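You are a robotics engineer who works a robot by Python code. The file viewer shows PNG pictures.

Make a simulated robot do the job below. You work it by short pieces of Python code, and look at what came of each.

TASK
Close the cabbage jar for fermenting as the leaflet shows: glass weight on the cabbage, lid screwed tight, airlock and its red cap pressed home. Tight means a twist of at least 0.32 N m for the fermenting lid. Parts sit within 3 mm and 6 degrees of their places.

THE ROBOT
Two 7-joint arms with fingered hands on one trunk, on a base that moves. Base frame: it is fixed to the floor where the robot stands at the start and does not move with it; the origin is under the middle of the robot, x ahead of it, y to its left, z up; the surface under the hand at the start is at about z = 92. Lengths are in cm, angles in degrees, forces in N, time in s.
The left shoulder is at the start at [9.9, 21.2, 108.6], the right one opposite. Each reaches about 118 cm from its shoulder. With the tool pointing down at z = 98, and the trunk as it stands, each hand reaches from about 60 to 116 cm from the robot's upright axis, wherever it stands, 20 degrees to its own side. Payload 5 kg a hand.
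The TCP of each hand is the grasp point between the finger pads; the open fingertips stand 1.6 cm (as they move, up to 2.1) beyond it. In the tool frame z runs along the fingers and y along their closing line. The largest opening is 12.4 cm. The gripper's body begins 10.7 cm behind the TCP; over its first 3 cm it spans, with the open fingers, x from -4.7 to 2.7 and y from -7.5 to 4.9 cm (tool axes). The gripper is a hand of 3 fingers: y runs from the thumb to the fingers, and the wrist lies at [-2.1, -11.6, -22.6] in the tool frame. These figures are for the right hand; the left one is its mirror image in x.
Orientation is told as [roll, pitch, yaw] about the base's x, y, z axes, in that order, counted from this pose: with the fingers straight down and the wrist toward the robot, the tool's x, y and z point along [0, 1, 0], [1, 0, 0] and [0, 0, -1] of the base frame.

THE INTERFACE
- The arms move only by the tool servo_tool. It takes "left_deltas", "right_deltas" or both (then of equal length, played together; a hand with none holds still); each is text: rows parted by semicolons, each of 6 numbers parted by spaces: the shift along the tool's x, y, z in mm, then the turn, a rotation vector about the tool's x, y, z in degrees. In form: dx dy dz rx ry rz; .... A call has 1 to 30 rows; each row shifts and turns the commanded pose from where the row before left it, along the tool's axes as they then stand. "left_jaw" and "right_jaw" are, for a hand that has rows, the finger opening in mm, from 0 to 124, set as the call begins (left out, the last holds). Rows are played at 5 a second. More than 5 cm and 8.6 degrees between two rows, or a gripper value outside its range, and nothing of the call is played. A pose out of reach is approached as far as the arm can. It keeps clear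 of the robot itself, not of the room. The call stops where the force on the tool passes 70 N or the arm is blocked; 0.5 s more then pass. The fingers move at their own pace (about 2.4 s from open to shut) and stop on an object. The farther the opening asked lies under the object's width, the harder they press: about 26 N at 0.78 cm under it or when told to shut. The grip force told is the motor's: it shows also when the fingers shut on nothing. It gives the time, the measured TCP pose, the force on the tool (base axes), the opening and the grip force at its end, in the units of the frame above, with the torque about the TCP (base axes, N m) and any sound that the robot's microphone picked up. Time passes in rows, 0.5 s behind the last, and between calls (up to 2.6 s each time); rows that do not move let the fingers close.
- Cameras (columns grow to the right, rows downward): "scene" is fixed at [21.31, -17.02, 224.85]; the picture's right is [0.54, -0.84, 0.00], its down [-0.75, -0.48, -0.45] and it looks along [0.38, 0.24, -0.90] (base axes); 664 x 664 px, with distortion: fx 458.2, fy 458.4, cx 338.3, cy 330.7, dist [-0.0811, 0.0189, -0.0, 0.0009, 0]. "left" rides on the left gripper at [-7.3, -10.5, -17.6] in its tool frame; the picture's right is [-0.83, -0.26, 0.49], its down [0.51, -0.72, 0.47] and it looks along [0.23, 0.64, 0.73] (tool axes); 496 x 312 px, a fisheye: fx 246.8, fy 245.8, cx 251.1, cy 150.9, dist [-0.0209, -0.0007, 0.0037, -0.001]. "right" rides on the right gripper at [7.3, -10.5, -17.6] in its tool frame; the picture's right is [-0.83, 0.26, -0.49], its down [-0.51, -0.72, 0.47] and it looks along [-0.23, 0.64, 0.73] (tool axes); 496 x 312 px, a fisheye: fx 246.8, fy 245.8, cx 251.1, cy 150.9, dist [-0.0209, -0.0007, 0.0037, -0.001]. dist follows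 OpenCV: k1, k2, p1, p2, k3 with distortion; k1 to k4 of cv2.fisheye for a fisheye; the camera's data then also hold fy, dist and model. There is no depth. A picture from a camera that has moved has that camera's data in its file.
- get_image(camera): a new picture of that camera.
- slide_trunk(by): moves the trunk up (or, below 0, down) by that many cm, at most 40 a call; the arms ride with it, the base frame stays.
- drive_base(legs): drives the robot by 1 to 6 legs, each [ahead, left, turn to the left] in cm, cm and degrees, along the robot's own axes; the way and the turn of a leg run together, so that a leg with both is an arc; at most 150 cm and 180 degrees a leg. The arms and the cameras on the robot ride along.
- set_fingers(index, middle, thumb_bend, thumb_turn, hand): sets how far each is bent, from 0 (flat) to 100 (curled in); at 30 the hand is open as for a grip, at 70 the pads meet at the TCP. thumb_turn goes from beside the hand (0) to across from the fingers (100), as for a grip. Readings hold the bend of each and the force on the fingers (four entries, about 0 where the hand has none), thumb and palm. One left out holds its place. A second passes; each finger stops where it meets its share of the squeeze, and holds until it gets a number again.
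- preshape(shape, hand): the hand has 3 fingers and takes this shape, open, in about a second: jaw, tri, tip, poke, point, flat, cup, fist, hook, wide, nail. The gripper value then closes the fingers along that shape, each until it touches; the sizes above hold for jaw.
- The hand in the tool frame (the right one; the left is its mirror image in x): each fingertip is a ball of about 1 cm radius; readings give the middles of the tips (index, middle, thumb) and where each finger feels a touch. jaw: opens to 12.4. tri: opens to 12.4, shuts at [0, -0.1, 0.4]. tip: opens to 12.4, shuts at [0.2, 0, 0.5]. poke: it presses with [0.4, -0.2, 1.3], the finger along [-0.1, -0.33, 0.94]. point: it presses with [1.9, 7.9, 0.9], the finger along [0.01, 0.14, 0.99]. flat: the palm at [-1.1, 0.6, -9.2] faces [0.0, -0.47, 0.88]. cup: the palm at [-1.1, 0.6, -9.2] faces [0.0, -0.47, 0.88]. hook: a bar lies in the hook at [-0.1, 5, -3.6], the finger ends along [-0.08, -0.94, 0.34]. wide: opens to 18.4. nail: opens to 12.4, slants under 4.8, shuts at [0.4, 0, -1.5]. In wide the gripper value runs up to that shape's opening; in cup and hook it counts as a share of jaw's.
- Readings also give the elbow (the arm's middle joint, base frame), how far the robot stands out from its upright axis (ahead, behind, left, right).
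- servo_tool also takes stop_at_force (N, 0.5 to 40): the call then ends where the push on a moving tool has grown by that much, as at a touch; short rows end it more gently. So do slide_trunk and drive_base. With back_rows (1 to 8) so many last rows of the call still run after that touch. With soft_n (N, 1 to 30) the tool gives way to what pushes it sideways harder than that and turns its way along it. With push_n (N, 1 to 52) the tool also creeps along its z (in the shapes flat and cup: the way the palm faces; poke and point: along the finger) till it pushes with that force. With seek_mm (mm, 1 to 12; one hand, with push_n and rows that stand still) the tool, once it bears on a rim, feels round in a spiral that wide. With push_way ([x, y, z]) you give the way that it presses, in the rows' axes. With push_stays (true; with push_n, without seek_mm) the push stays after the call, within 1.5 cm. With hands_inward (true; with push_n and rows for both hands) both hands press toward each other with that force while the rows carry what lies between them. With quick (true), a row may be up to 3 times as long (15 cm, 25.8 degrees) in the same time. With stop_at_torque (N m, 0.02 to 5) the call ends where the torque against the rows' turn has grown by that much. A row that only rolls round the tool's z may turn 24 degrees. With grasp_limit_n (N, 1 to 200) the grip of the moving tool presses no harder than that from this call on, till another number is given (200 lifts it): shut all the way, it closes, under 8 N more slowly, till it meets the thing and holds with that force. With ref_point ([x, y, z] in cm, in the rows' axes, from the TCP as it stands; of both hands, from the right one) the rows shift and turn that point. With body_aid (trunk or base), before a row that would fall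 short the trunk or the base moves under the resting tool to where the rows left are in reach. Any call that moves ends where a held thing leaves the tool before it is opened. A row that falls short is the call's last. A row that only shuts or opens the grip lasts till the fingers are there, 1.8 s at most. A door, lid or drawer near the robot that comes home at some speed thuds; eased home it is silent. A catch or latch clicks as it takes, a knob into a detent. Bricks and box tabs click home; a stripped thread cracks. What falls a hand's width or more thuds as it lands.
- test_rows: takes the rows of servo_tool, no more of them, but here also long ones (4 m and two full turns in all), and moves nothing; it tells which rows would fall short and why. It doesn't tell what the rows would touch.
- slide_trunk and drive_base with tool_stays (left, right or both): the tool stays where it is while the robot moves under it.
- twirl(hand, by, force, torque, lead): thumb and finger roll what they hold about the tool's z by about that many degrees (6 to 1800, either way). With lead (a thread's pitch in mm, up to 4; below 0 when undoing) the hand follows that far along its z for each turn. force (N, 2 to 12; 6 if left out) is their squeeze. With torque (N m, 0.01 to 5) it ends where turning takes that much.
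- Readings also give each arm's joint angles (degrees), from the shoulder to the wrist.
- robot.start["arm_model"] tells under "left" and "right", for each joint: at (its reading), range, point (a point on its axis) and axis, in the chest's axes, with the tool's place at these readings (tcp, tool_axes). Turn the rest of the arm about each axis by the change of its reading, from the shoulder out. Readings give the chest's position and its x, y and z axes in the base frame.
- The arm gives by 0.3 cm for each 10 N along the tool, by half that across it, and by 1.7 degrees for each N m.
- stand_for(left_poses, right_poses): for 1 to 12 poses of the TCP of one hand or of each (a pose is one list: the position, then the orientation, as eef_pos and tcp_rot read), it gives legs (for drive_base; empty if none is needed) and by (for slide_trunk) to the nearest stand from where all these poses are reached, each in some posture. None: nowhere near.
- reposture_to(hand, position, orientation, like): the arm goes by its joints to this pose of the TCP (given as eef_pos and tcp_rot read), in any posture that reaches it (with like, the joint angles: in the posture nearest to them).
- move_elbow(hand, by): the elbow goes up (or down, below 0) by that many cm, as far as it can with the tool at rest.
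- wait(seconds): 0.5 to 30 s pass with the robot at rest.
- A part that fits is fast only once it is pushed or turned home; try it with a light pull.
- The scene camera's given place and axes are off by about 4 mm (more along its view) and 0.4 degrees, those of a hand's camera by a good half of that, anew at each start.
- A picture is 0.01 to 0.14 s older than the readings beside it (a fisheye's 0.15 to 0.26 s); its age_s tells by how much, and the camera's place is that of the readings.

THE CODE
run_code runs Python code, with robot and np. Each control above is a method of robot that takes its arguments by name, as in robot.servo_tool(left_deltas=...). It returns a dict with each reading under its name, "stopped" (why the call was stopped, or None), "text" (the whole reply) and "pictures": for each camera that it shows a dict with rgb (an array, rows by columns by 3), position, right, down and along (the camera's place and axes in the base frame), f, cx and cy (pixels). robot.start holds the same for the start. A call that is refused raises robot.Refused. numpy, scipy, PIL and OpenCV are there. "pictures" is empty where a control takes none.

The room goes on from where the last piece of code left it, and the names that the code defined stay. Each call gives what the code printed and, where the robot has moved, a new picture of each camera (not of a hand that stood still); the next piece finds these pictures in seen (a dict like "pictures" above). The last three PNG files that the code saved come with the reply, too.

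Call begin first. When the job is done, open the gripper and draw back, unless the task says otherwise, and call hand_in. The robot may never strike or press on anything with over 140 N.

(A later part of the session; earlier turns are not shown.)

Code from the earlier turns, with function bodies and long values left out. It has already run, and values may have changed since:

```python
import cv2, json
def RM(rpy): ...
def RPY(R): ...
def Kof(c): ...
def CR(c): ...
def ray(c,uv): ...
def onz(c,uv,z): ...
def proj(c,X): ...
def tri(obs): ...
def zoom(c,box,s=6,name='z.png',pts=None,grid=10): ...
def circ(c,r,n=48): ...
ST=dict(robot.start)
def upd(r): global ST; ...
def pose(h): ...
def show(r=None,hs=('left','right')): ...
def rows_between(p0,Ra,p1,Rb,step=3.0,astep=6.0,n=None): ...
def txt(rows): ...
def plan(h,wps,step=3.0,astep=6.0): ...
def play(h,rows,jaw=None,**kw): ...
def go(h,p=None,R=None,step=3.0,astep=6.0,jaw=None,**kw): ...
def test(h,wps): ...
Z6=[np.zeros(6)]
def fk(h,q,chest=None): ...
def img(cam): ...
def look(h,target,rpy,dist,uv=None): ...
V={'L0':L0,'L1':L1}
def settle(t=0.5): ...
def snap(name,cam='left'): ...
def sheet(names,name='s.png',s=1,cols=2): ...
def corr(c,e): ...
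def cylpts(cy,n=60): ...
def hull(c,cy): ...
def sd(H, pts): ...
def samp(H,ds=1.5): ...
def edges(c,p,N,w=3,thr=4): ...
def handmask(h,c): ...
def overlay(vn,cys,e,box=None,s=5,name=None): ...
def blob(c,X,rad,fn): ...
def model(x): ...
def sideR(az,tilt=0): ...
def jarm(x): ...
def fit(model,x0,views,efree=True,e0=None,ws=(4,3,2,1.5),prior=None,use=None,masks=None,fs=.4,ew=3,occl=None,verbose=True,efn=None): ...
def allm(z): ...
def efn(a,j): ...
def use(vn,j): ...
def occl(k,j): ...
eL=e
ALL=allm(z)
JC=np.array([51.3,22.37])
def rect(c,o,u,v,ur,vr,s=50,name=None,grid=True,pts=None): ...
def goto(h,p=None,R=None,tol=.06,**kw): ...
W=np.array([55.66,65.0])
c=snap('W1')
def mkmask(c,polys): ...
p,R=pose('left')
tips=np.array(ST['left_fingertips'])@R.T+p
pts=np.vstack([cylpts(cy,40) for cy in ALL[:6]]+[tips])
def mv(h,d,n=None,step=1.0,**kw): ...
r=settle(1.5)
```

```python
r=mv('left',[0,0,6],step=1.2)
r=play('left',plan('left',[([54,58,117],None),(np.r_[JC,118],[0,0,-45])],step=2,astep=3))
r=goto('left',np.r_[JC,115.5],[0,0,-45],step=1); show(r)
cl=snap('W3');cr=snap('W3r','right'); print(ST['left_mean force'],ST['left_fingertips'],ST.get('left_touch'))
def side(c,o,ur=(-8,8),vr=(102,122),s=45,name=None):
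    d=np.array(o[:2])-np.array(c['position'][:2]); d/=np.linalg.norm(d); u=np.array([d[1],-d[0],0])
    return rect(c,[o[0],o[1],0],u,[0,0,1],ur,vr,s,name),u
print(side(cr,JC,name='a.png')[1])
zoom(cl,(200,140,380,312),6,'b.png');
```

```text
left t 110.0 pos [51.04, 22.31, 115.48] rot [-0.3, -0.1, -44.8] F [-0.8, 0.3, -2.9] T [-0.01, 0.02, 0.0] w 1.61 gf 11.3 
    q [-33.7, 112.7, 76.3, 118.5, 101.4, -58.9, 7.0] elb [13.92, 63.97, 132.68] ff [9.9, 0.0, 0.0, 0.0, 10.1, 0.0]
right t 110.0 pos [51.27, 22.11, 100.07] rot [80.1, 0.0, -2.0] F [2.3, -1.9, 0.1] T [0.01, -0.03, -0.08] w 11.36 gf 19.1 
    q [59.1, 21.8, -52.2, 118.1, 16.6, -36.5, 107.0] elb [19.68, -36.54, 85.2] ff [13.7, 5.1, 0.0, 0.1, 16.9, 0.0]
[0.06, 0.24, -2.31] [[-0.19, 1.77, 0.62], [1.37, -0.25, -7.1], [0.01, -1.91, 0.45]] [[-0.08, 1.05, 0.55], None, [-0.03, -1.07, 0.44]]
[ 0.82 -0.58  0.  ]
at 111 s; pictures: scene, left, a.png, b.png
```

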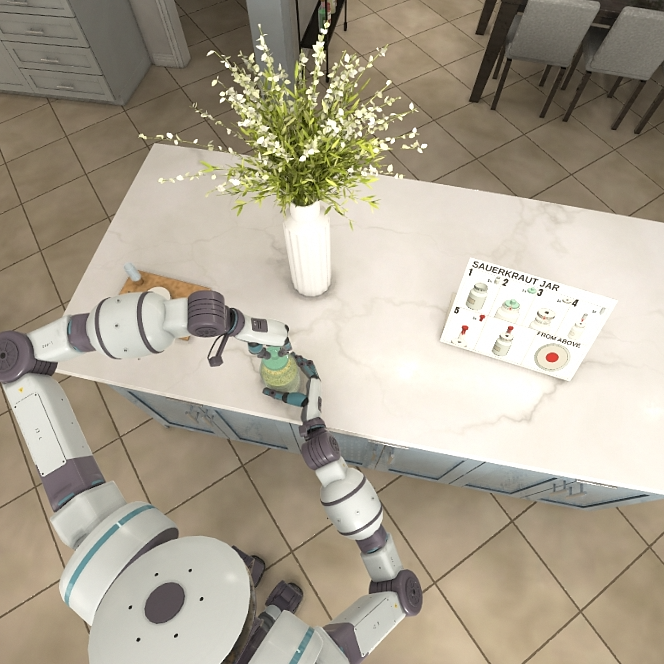

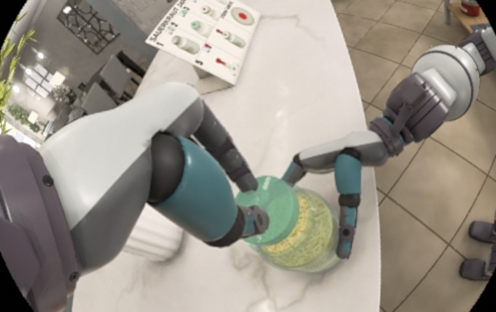

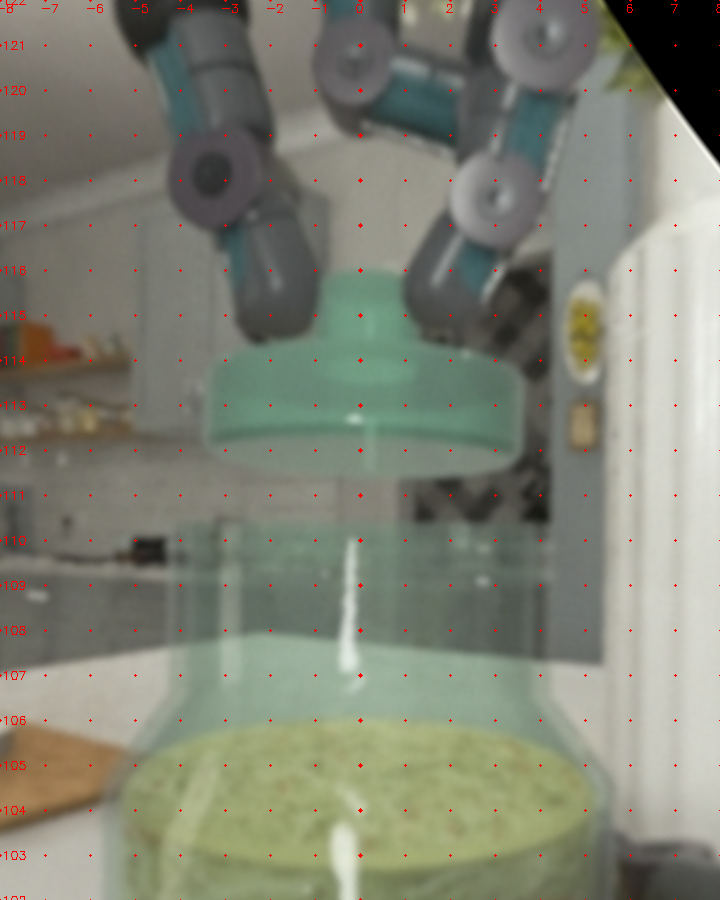

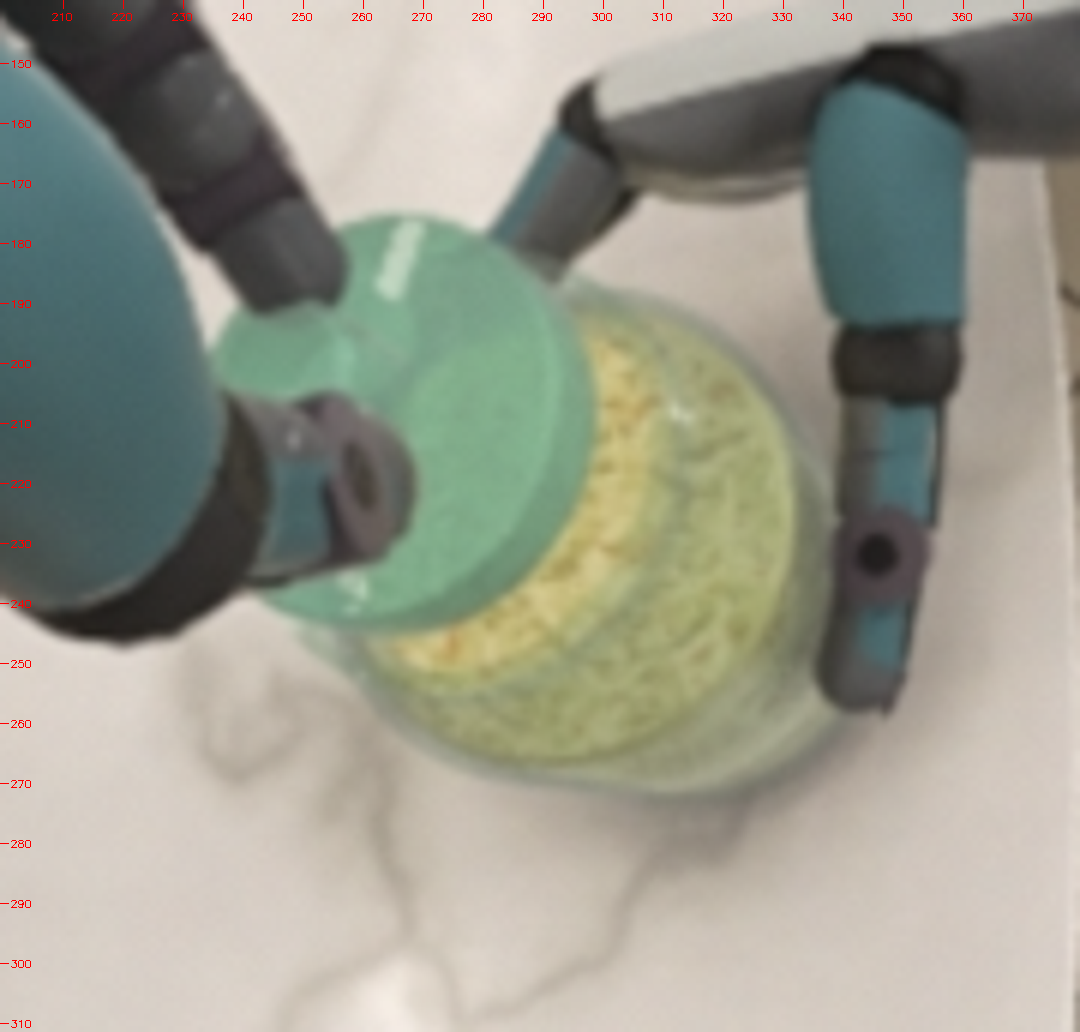

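```python
c=V['W3']
mW=mkmask(c,[[(0,0),(225,120),(259,180),(258,195),(272,215),(270,235),(240,245),(0,312)]])
def gfn(a,j): g=(a[...,1]-a[...,0])*2; return np.stack([g,g*0,g*0],-1)
xw,_=fit(lambda x:[(x[0],x[1],3.45,111.63,113.25)],[51.2,22.4],['W3'],efree=False,e0=eL,masks={'W3':mW},efn=gfn)
m2=mkmask(c,[[(0,0),(300,150),(305,190),(312,235),(290,252),(262,256),(0,312)]])
def yfn(a,j): g=(a[...,1]-a[...,2])*2; return np.stack([g,g*0,g*0],-1)
xc,_=fit(lambda x:[(x[0],x[1],5.03,104.40,104.45)],[51.2,22.4],['W3'],efree=False,e0=eL,masks={'W3':m2},efn=yfn)
print(xw,xc,c['tcp'][0])
pts=np.vstack([cylpts((*xw,3.45,111.63,113.25)),circ([*xw,115.43],1.15,30),circ([*xc,104.45],5.03),circ([*xc,109.85],3.85),circ([*xc,109.85],4.22)])
zoom(corr(c,eL),(225,165,345,280),9,'b.png',pts);
rect(corr(c,eL),[xc[0],xc[1],109.85],[1,0,0],[0,1,0],(-7,7),(-7,7),60,'a.png');
```

```text
n 85 med 0.164 rms 0.349
n 92 med 0.187 rms 0.309
[51.43 22.41] [51.25 22.39] [ 51.05  22.31 115.48]
at 111 s; pictures: b.png, a.png
```

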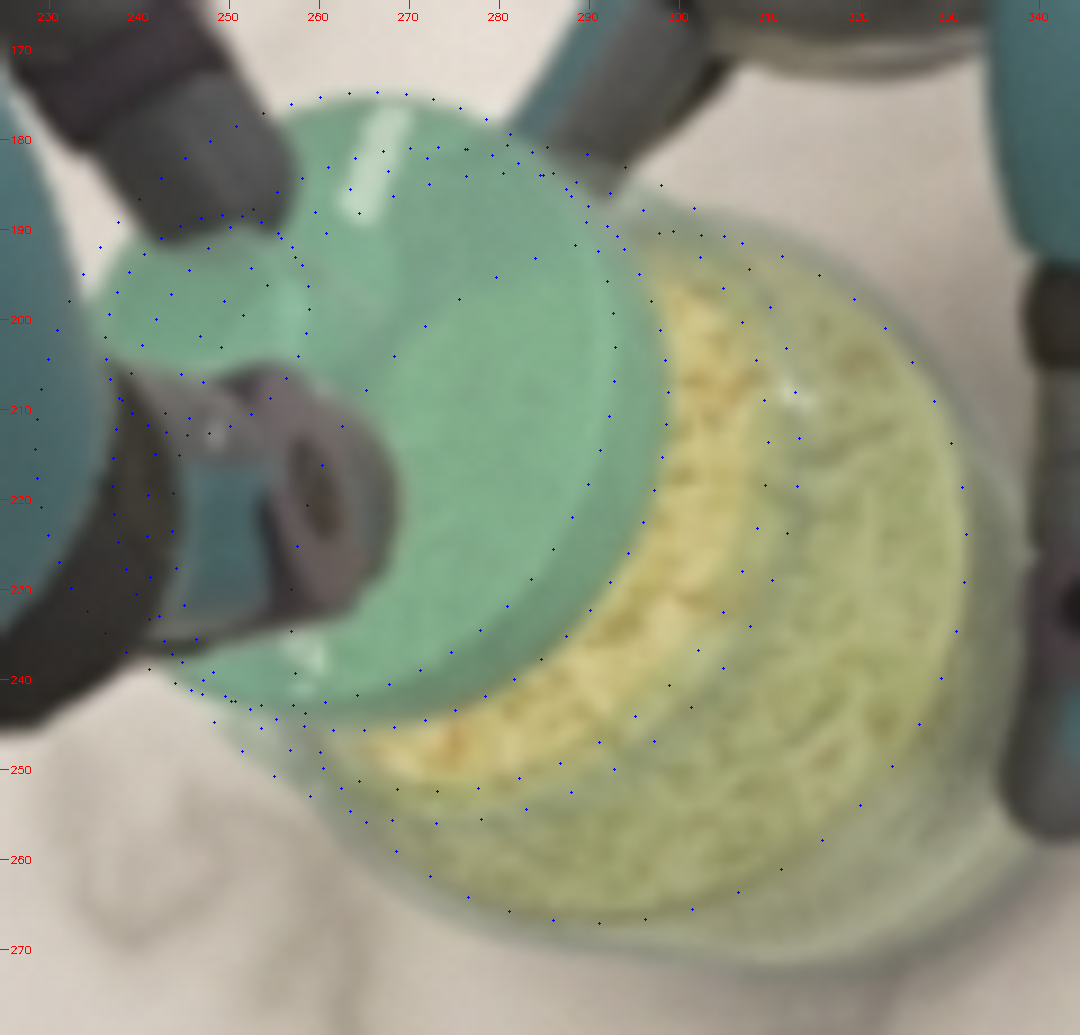

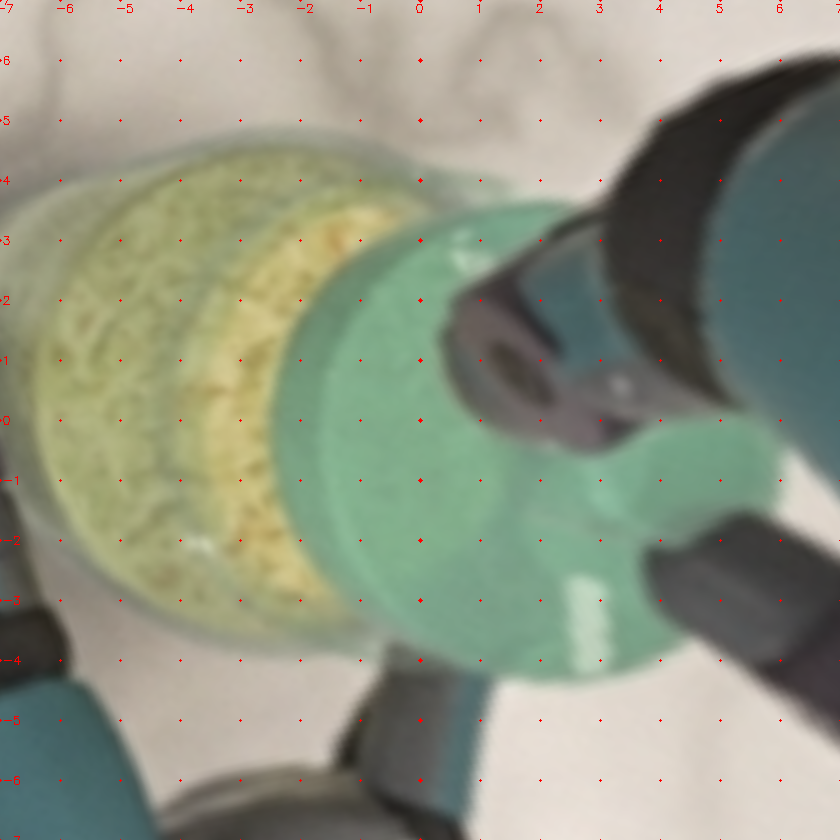

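```python
r=mv('left',[-0.17,-0.01,-1.0],n=2)
r=mv('left',[0,0,-4.8],step=.3,stop_at_force=2.5); settle(1); show(r); print(ST['left_mean force'],ST.get('left_touch'))
cl=snap('W4');cr=snap('W4r','right')
side(cr,JC,vr=(101,116),s=60,name='a.png');
```

```text
left t 116.4 pos [51.06, 22.41, 110.0] rot [-0.3, -0.1, -44.8] F [0.1, 0.0, -2.7] T [0.01, 0.01, 0.03] w 1.65 gf 12.0 
    q [-38.2, 111.5, 74.4, 120.7, 96.3, -54.5, 7.9] elb [13.77, 64.3, 130.45] ff [10.2, 0.0, 0.1, 0.0, 10.2, 0.0]
right t 116.4 pos [51.3, 22.11, 100.09] rot [80.1, 0.0, -2.0] F [2.3, -2.1, 0.4] T [-0.02, -0.02, -0.07] w 11.37 gf 19.9 
    q [58.9, 21.8, -52.2, 117.9, 16.5, -36.3, 107.0] elb [19.49, -36.3, 85.12] ff [15.9, 4.5, 0.1, 0.0, 18.2, 0.0]
[-0.06, -0.07, -1.92] [[-0.07, 1.16, 0.48], None, [-0.01, -1.1, 0.29]]
at 117 s; pictures: scene, left, a.png
```

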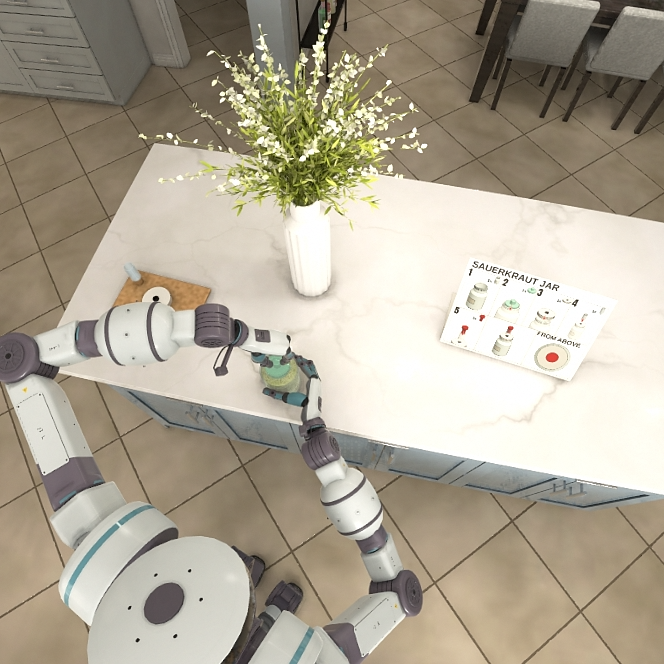

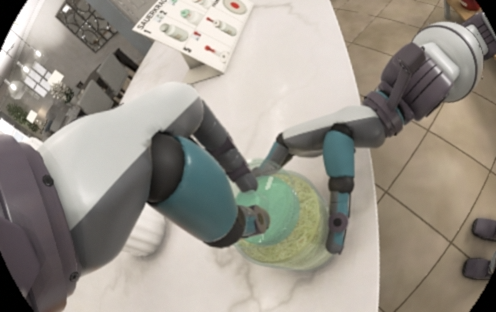

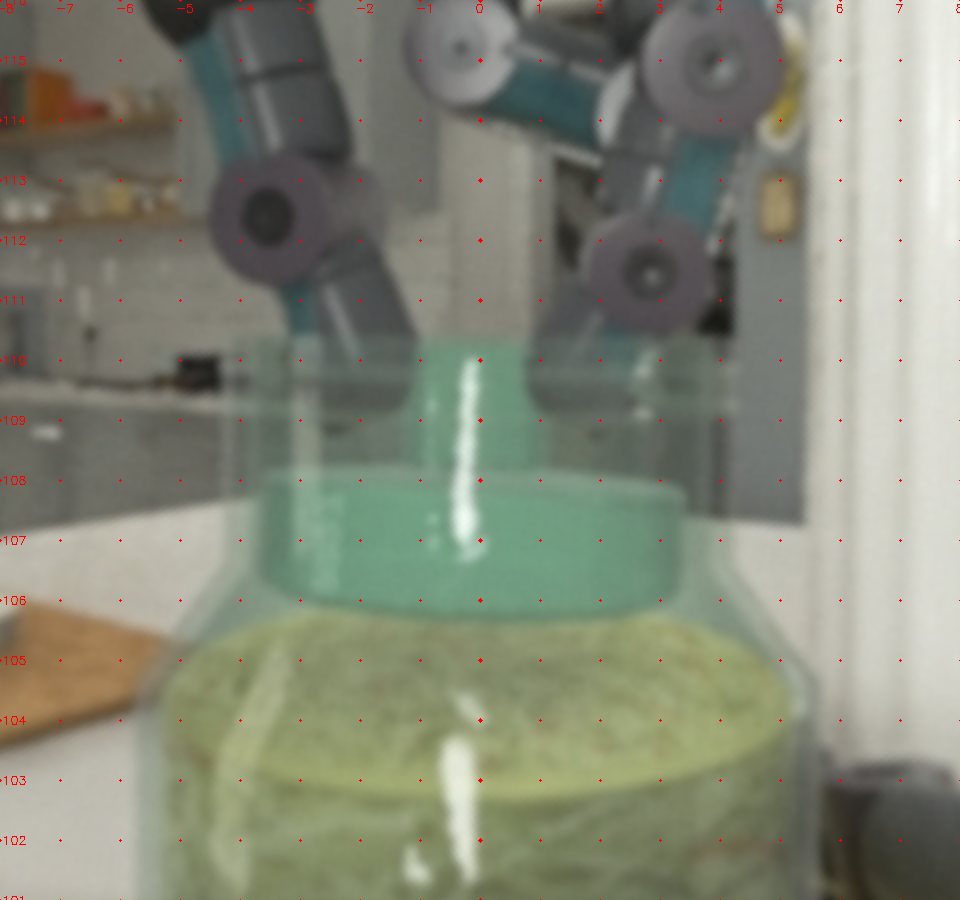

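```python
r=mv('left',[0.08,-0.06,-0.3],n=1)
r=mv('left',[0,0,-1.9],step=.1,stop_at_force=1.8); settle(1); show(r); print(ST['left_mean force'],ST.get('left_touch'))
cl=snap('W5');cr=snap('W5r','right')
side(cr,JC,vr=(101,116),s=60,name='a.png');
```

```text
STOPPED: stopped in row 7 (left hand): the force on the tool changed by as much as was asked; the commanded pose now lies on the row's line, as far along as the tool got
STOPPED: stopped in row 7 (left hand): the force on the tool changed by as much as was asked; the commanded pose now lies on the row's line, as far along as the tool got
left t 121.0 pos [51.05, 22.39, 109.05] rot [-0.3, -0.1, -44.8] F [-0.4, 0.6, -1.6] T [-0.03, 0.01, 0.03] w 1.65 gf 12.4 
    q [-38.6, 111.6, 73.7, 120.7, 95.6, -53.6, 8.0] elb [14.19, 64.11, 130.7] ff [11.3, 0.0, 0.1, 0.0, 10.6, 0.1]
right t 121.0 pos [51.32, 22.1, 100.08] rot [80.1, 0.0, -2.0] F [0.0, -0.2, 0.1] T [0.04, -0.01, -0.1] w 11.37 gf 20.0 
    q [58.9, 21.8, -52.2, 117.9, 16.6, -36.3, 107.0] elb [19.49, -36.3, 85.12] ff [14.6, 4.3, 0.1, 0.0, 18.9, 0.0]
[-0.28, 0.29, -2.06] [[-0.06, 1.17, 0.48], None, [0.1, -1.23, 0.4]]
at 122 s; pictures: scene, left, a.png
```

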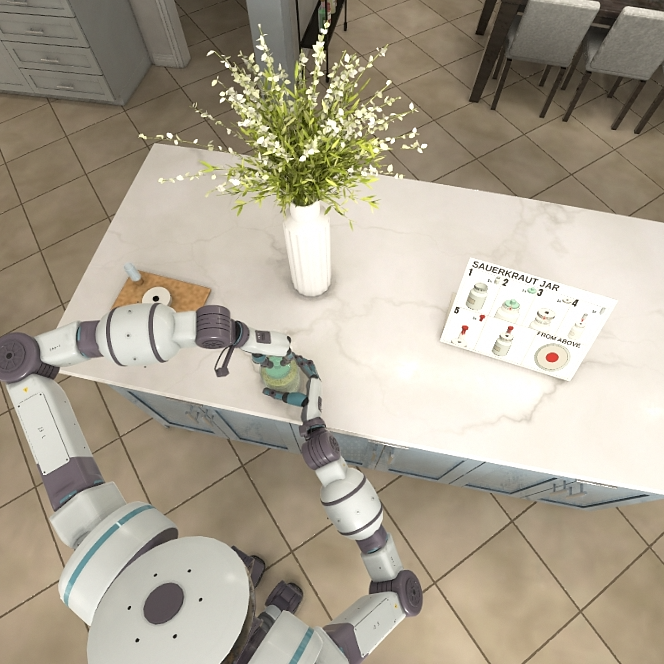

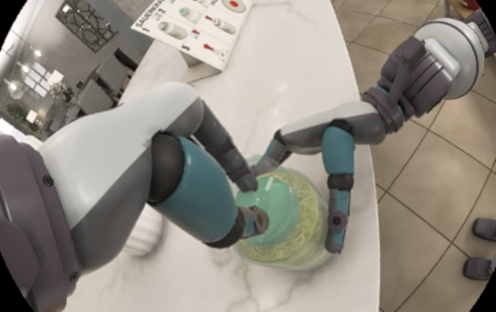

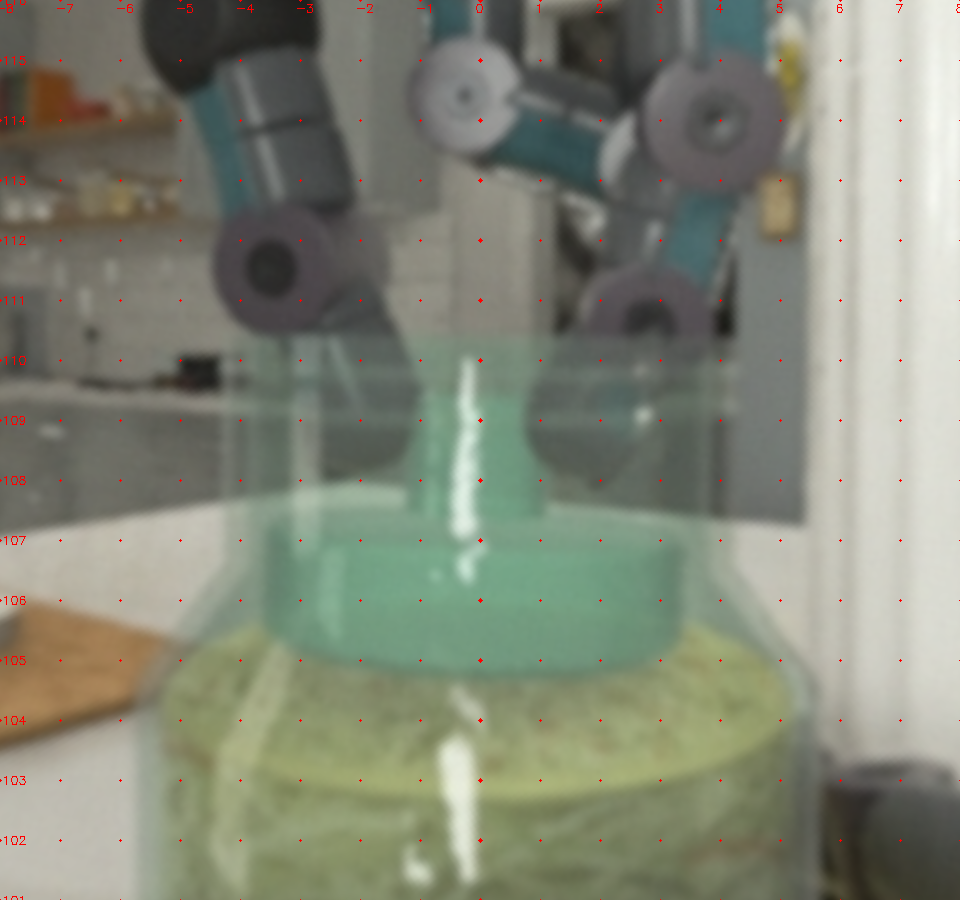

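```python
r=mv('left',[0.03,-0.02,-1.0],step=.07,stop_at_force=3); settle(1); show(r); print(ST['left_mean force'],ST.get('left_touch'))
cl=snap('W6');cr=snap('W6r','right')
side(cr,JC,vr=(101,116),s=60,name='a.png');
```

```text
STOPPED: stopped in row 6 (left hand): the force on the tool changed by as much as was asked; the commanded pose now lies on the row's line, as far along as the tool got
STOPPED: stopped in row 6 (left hand): the force on the tool changed by as much as was asked; the commanded pose now lies on the row's line, as far along as the tool got
left t 124.8 pos [51.14, 22.4, 108.97] rot [-0.3, -0.1, -44.8] F [-0.9, 0.4, -1.9] T [0.05, 0.0, 0.0] w 1.66 gf 12.1 
    q [-38.6, 111.5, 73.6, 120.7, 95.6, -53.5, 7.9] elb [13.87, 64.35, 130.45] ff [11.7, 0.0, 0.1, 0.1, 10.8, 0.0]
right t 124.8 pos [51.33, 22.09, 100.1] rot [80.1, 0.2, -1.9] F [-0.1, 0.2, 0.3] T [0.05, 0.05, -0.08] w 11.4 gf 20.3 
    q [59.0, 21.9, -52.2, 117.8, 16.8, -36.3, 107.0] elb [19.38, -36.28, 85.44] ff [14.0, 4.1, 0.1, 0.0, 18.2, 0.0]
[-0.64, 0.45, -1.93] [[-0.12, 1.08, 0.46], None, [-0.05, -1.13, 0.42]]
at 126 s; pictures: scene, a.png
```

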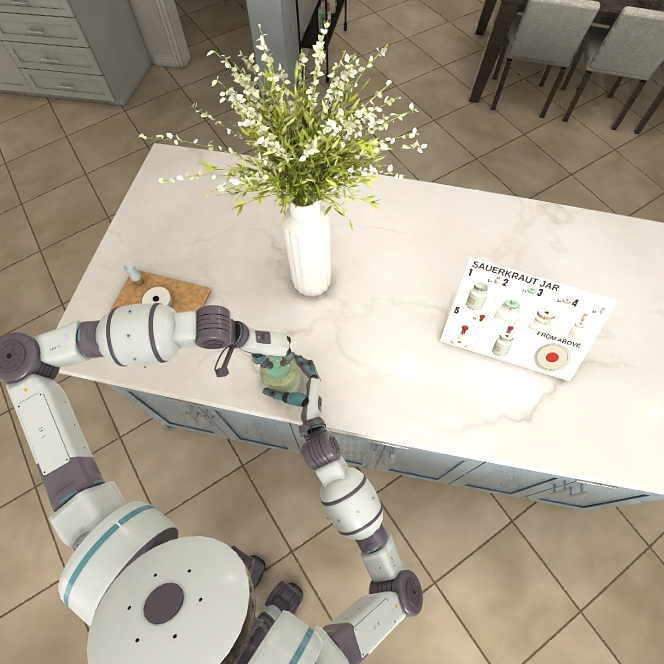

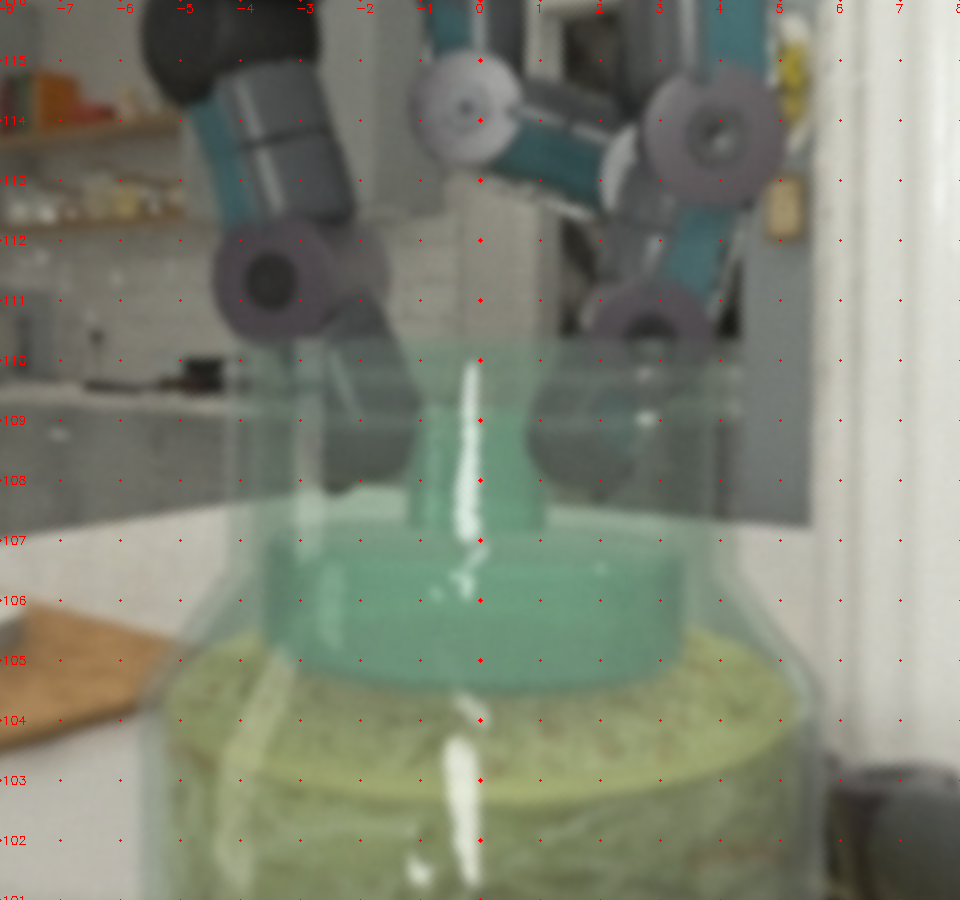

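```python
r=mv('left',[0.03,-0.02,0.2],n=1); settle(1); print(ST['left_mean force'])
c=snap('W7');cr=snap('W7r','right'); zt=c['tcp'][0][2]
xw,_=fit(lambda x:[(x[0],x[1],3.45,zt-3.85,zt-2.23)],[51.3,22.4],['W7'],efree=False,e0=eL,masks={'W7':mW},efn=gfn,ws=(3,2,1.5))
m3=mkmask(c,[[(0,0),(262,150),(262,195),(275,215),(270,240),(240,250),(0,312)]])
xc,_=fit(lambda x:[(x[0],x[1],5.03,104.40,104.45)],[51.2,22.4],['W7'],efree=False,e0=eL,masks={'W7':m3},efn=yfn,ws=(3,2,1.5))
print(xw,xc,c['tcp'][0])
pts=np.vstack([cylpts((*xw,3.45,zt-3.85,zt-2.23)),circ([*xc,104.45],5.03),circ([*xc,109.85],4.22)])
zoom(corr(c,eL),(215,150,345,280),8,'b.png',pts);
side(cr,JC,vr=(101,116),s=60,name='a.png');
```

```text
[-0.87, 1.27, -2.26]
n 84 med 0.356 rms 0.53
n 116 med 0.26 rms 0.432
[51.15 22.53] [51.11 22.46] [ 51.14  22.33 109.19]
at 128 s; pictures: scene, b.png, a.png
```

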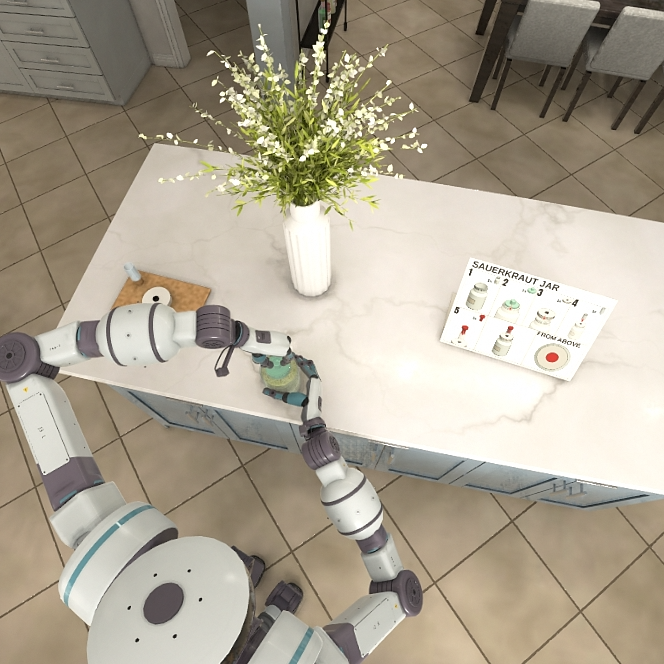

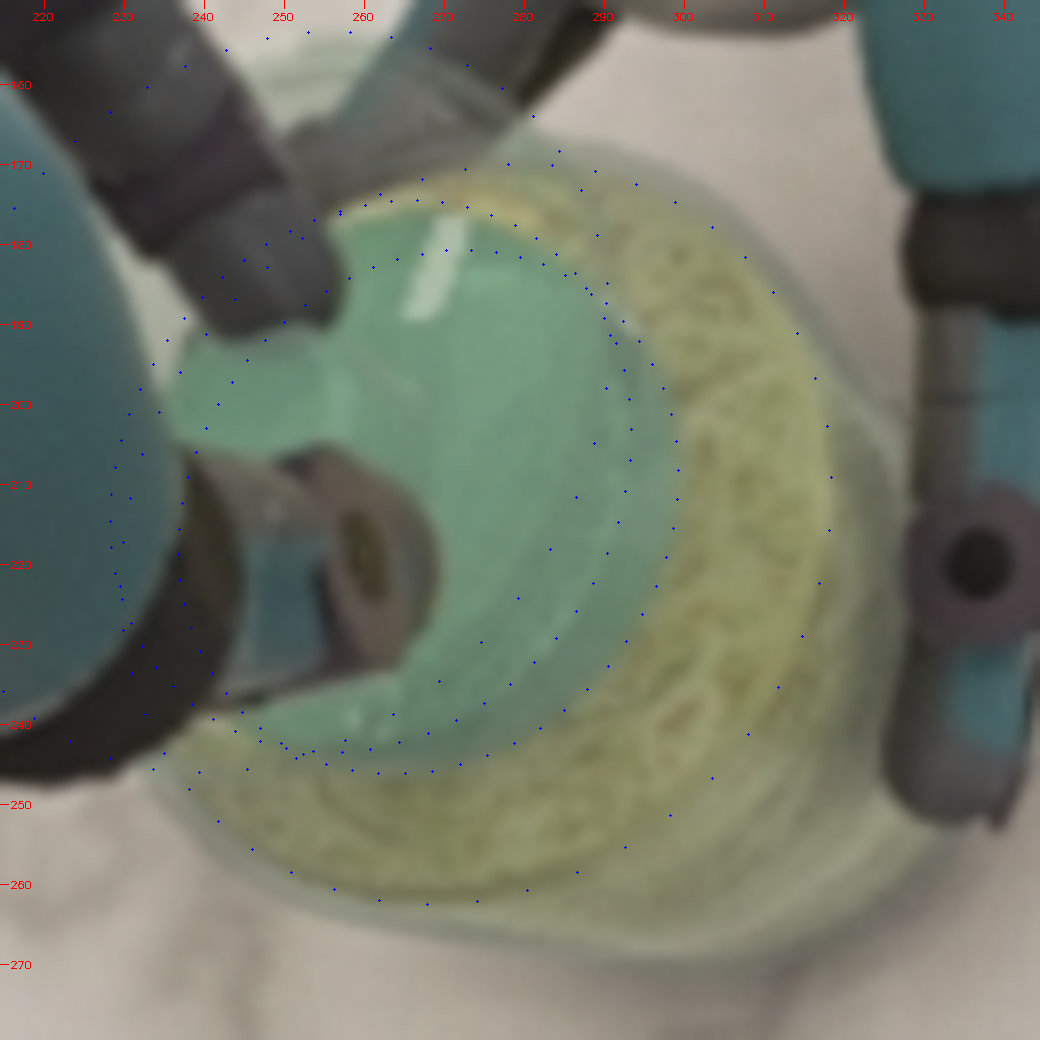

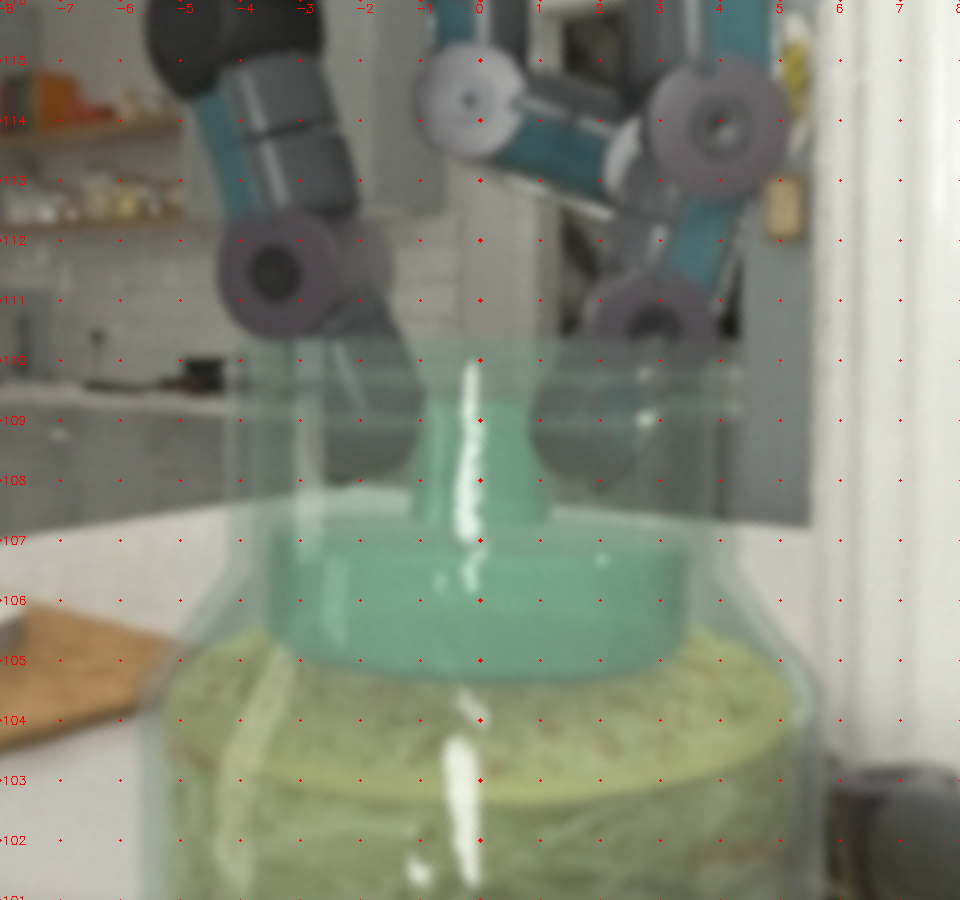

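```python
r=mv('left',[0,0,0.15],n=1); settle(.5); print(ST['left_mean force'])
for g in (5,2.5,1.5,1):
    r=play('left',Z6*6,grasp_limit_n=g); print(g,ST['left_mean force'],ST['left_gripper_width'],ST['left_grip_force'],ST['left_fingertips'],[l for l in r['text'].split('\n') if 'sound' in l or 'heard' in l])
    if r['stopped'] or ST['left_mean force'][2]>-0.8: break
cr=snap('W8r','right');side(cr,JC,vr=(101,116),s=60,name='a.png');
```

```text
[0.16, 0.14, -1.99]
5 [-0.45, 0.29, -2.0] 1.78 4.8 [[-0.27, 1.78, 0.53], [1.34, -0.26, -6.97], [-0.01, -2.0, 0.43]] []
2.5 [-0.64, 0.64, -1.74] 1.63 2.1 [[-0.27, 1.78, 0.53], [1.25, -0.41, -6.36], [-0.01, -2.0, 0.43]] []
1.5 [-0.95, 1.19, -1.1] 1.74 1.3 [[-0.27, 1.78, 0.53], [1.22, -0.32, -6.05], [-0.1, -1.86, 0.27]] []
1 [-0.52, 0.18, 0.55] 1.68 1.2 [[-0.27, 1.78, 0.53], [1.13, -0.41, -5.92], [-0.1, -1.86, 0.27]] []
at 135 s; pictures: scene, a.png
```

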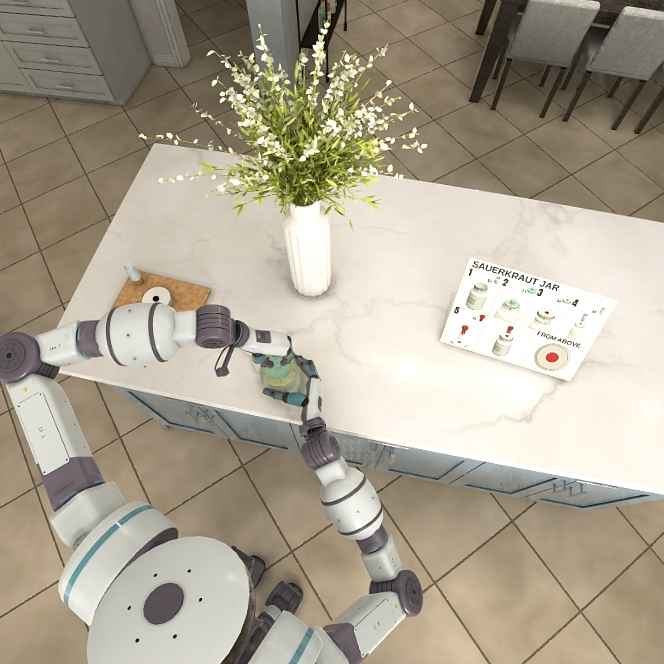

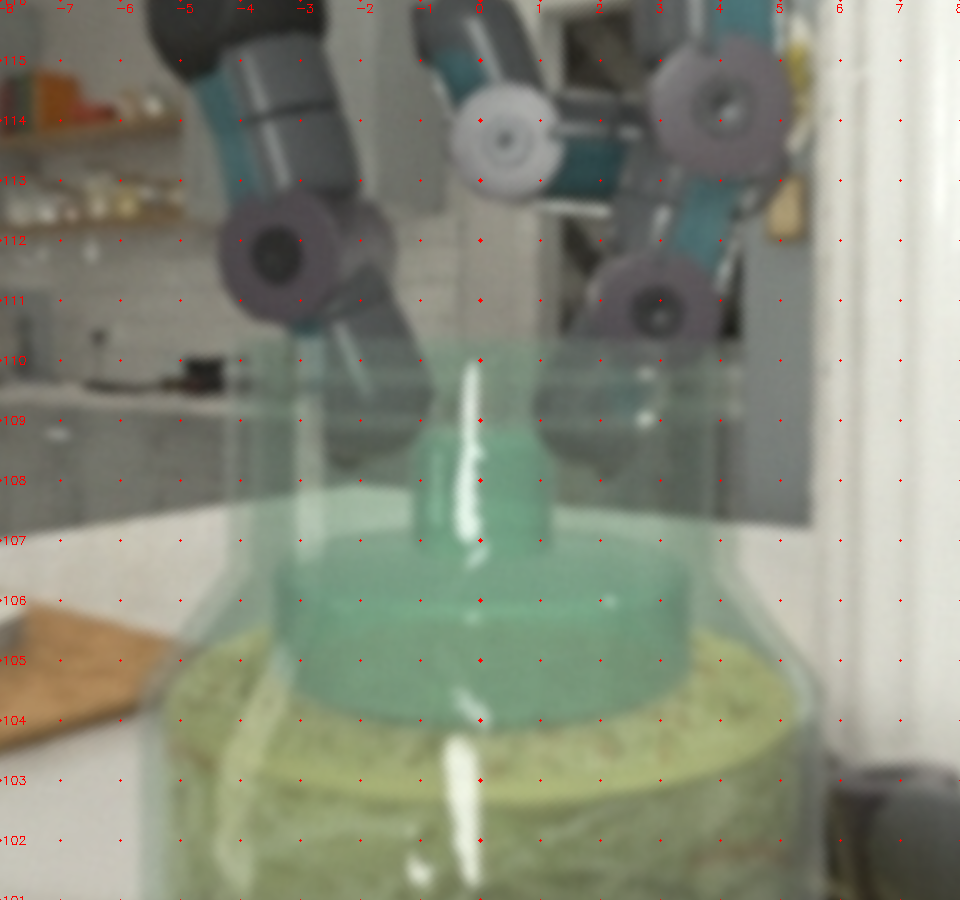

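```python
r=mv('left',[0,0,3],step=.5); r=mv('left',[0,0,3],step=1,jaw=80,grasp_limit_n=200)
r=go('left',look('left',np.r_[JC,106],[0,0,-70],31,(320,190)),[0,0,-70]); show(r,['left'])
c=snap('W9');cr=snap('W9r','right')
def wj(x): return [(x[0],x[1],3.45,104.45,106.07),(x[2],x[3],5.03,104.4,104.45)]
def efn2(a,j): return gfn(a,j) if j==0 else yfn(a,j)
xx,_=fit(wj,[51.2,22.4,51.2,22.4],['W9'],efree=False,e0=eL,efn=efn2,occl=lambda k,j:False); print(xx)
overlay('W9',wj(xx),eL,s=8,name='b.png')
side(cr,JC,vr=(101,116),s=60,name='a.png');
```

```text
STOPPED: stopped in row 3 (left hand): the held thing left the tool; the commanded pose is now the measured one
left t 139.1 pos [55.18, 26.59, 116.26] rot [0.0, -0.2, -69.9] F [0.3, 0.0, -1.2] T [-0.01, -0.02, -0.01] w 7.74 gf 0.0 
    q [-39.1, 115.7, 79.9, 102.8, 122.0, -66.5, -34.1] elb [16.83, 62.77, 131.64] ff [0.0, 0.1, 0.0, 0.1, 0.0, 0.0]
n 263 med 0.233 rms 0.411
[51.22 22.32 51.07 22.28]
at 140 s; pictures: scene, left, b.png, a.png
```

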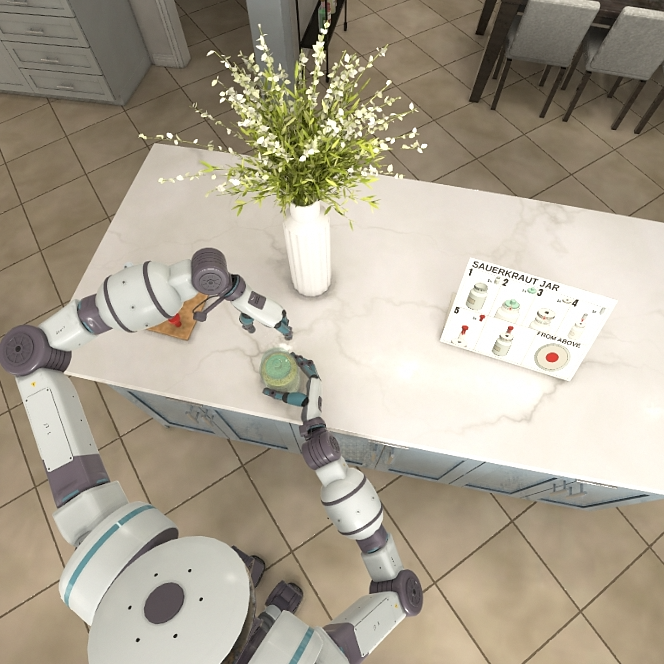

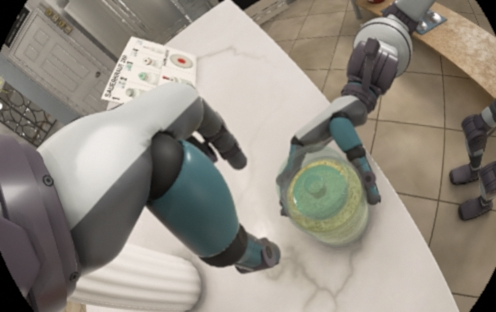

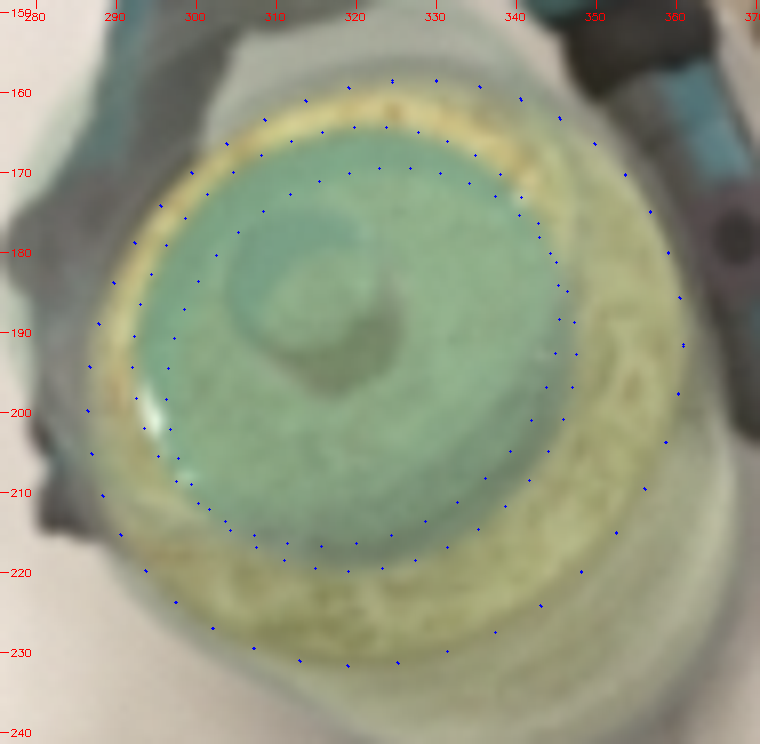

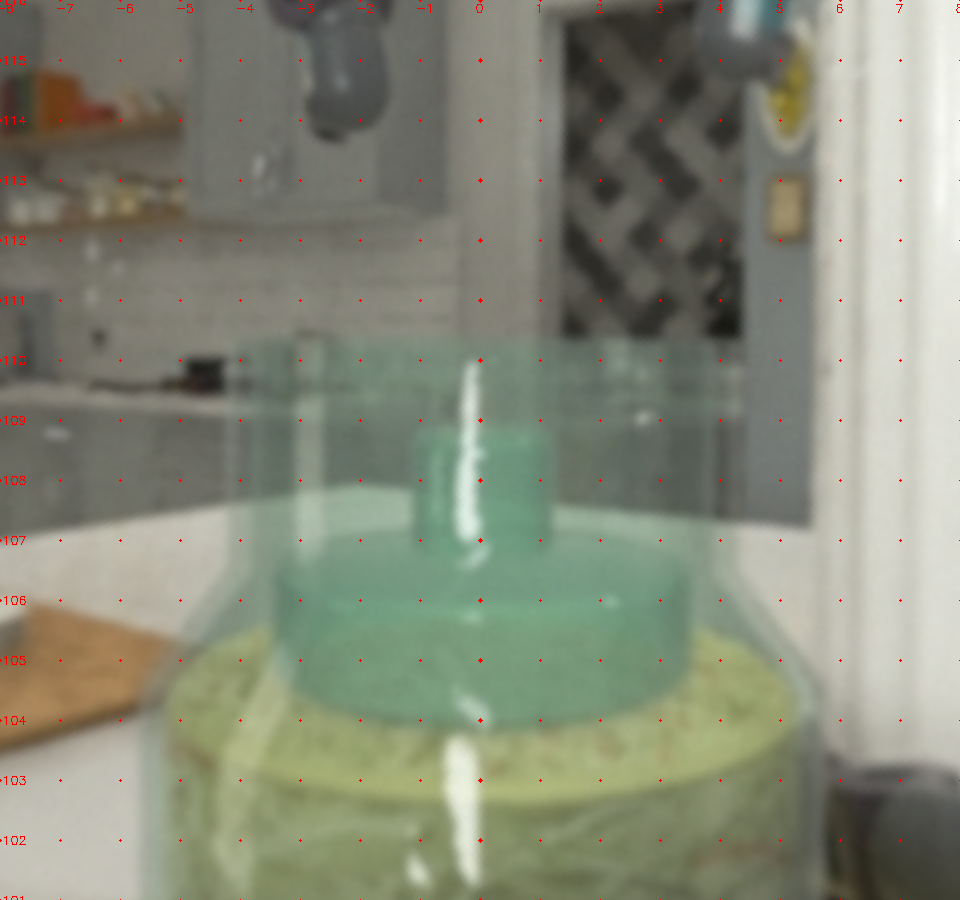

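```python
LID=np.array([51.23,74.34])
r=play('left',plan('left',[([52,50,120],[0,0,-40]),(np.r_[LID,112],[0,0,-12])]))
for sh in ('jaw','tri'):
    upd(robot.preshape(shape=sh,hand='left'))
    for j in (94,120):
        play('left',Z6*4,jaw=j); print(sh,j,ST['left_fingertips'],ST['left_gripper_width'])
r=goto('left',np.r_[LID,100],[0,0,-12],step=1.5); c=snap('D1'); show(r,['left'])
p,R=pose('left'); tips=np.array(ST['left_fingertips'])@R.T+p
pts=np.vstack([cylpts(cy,40) for cy in ALL[:2]+ALL[4:8]]+[tips])
zoom(corr(c,eL),(170,110,400,312),5,'a.png',pts);
```

```text
jaw 94 [[-0.82, 5.64, 0.5], [1.52, 5.72, 0.55], [-0.03, -5.81, 0.42]] 9.57
jaw 120 [[-0.83, 6.57, 0.56], [1.51, 6.94, 0.48], [0.0, -6.98, 0.3]] 11.74
tri 94 [[-1.18, 5.73, 0.47], [1.23, 5.67, 0.58], [-0.02, -5.77, 0.32]] 9.19
tri 120 [[-1.24, 6.63, 0.54], [1.26, 6.91, 0.44], [0.05, -6.99, 0.26]] 11.51
left t 162.7 pos [51.23, 74.33, 99.87] rot [0.0, -0.4, -11.9] F [0.0, -0.5, -0.2] T [-0.01, -0.02, -0.01] w 11.51 gf 0.1 
    q [-34.0, 88.6, 61.5, 82.9, 104.3, -55.1, -24.9] elb [-2.95, 69.33, 122.87] ff [0.0, 0.1, 0.1, 0.0, 0.0, 0.1]
at 163 s; pictures: scene, left, a.png
```

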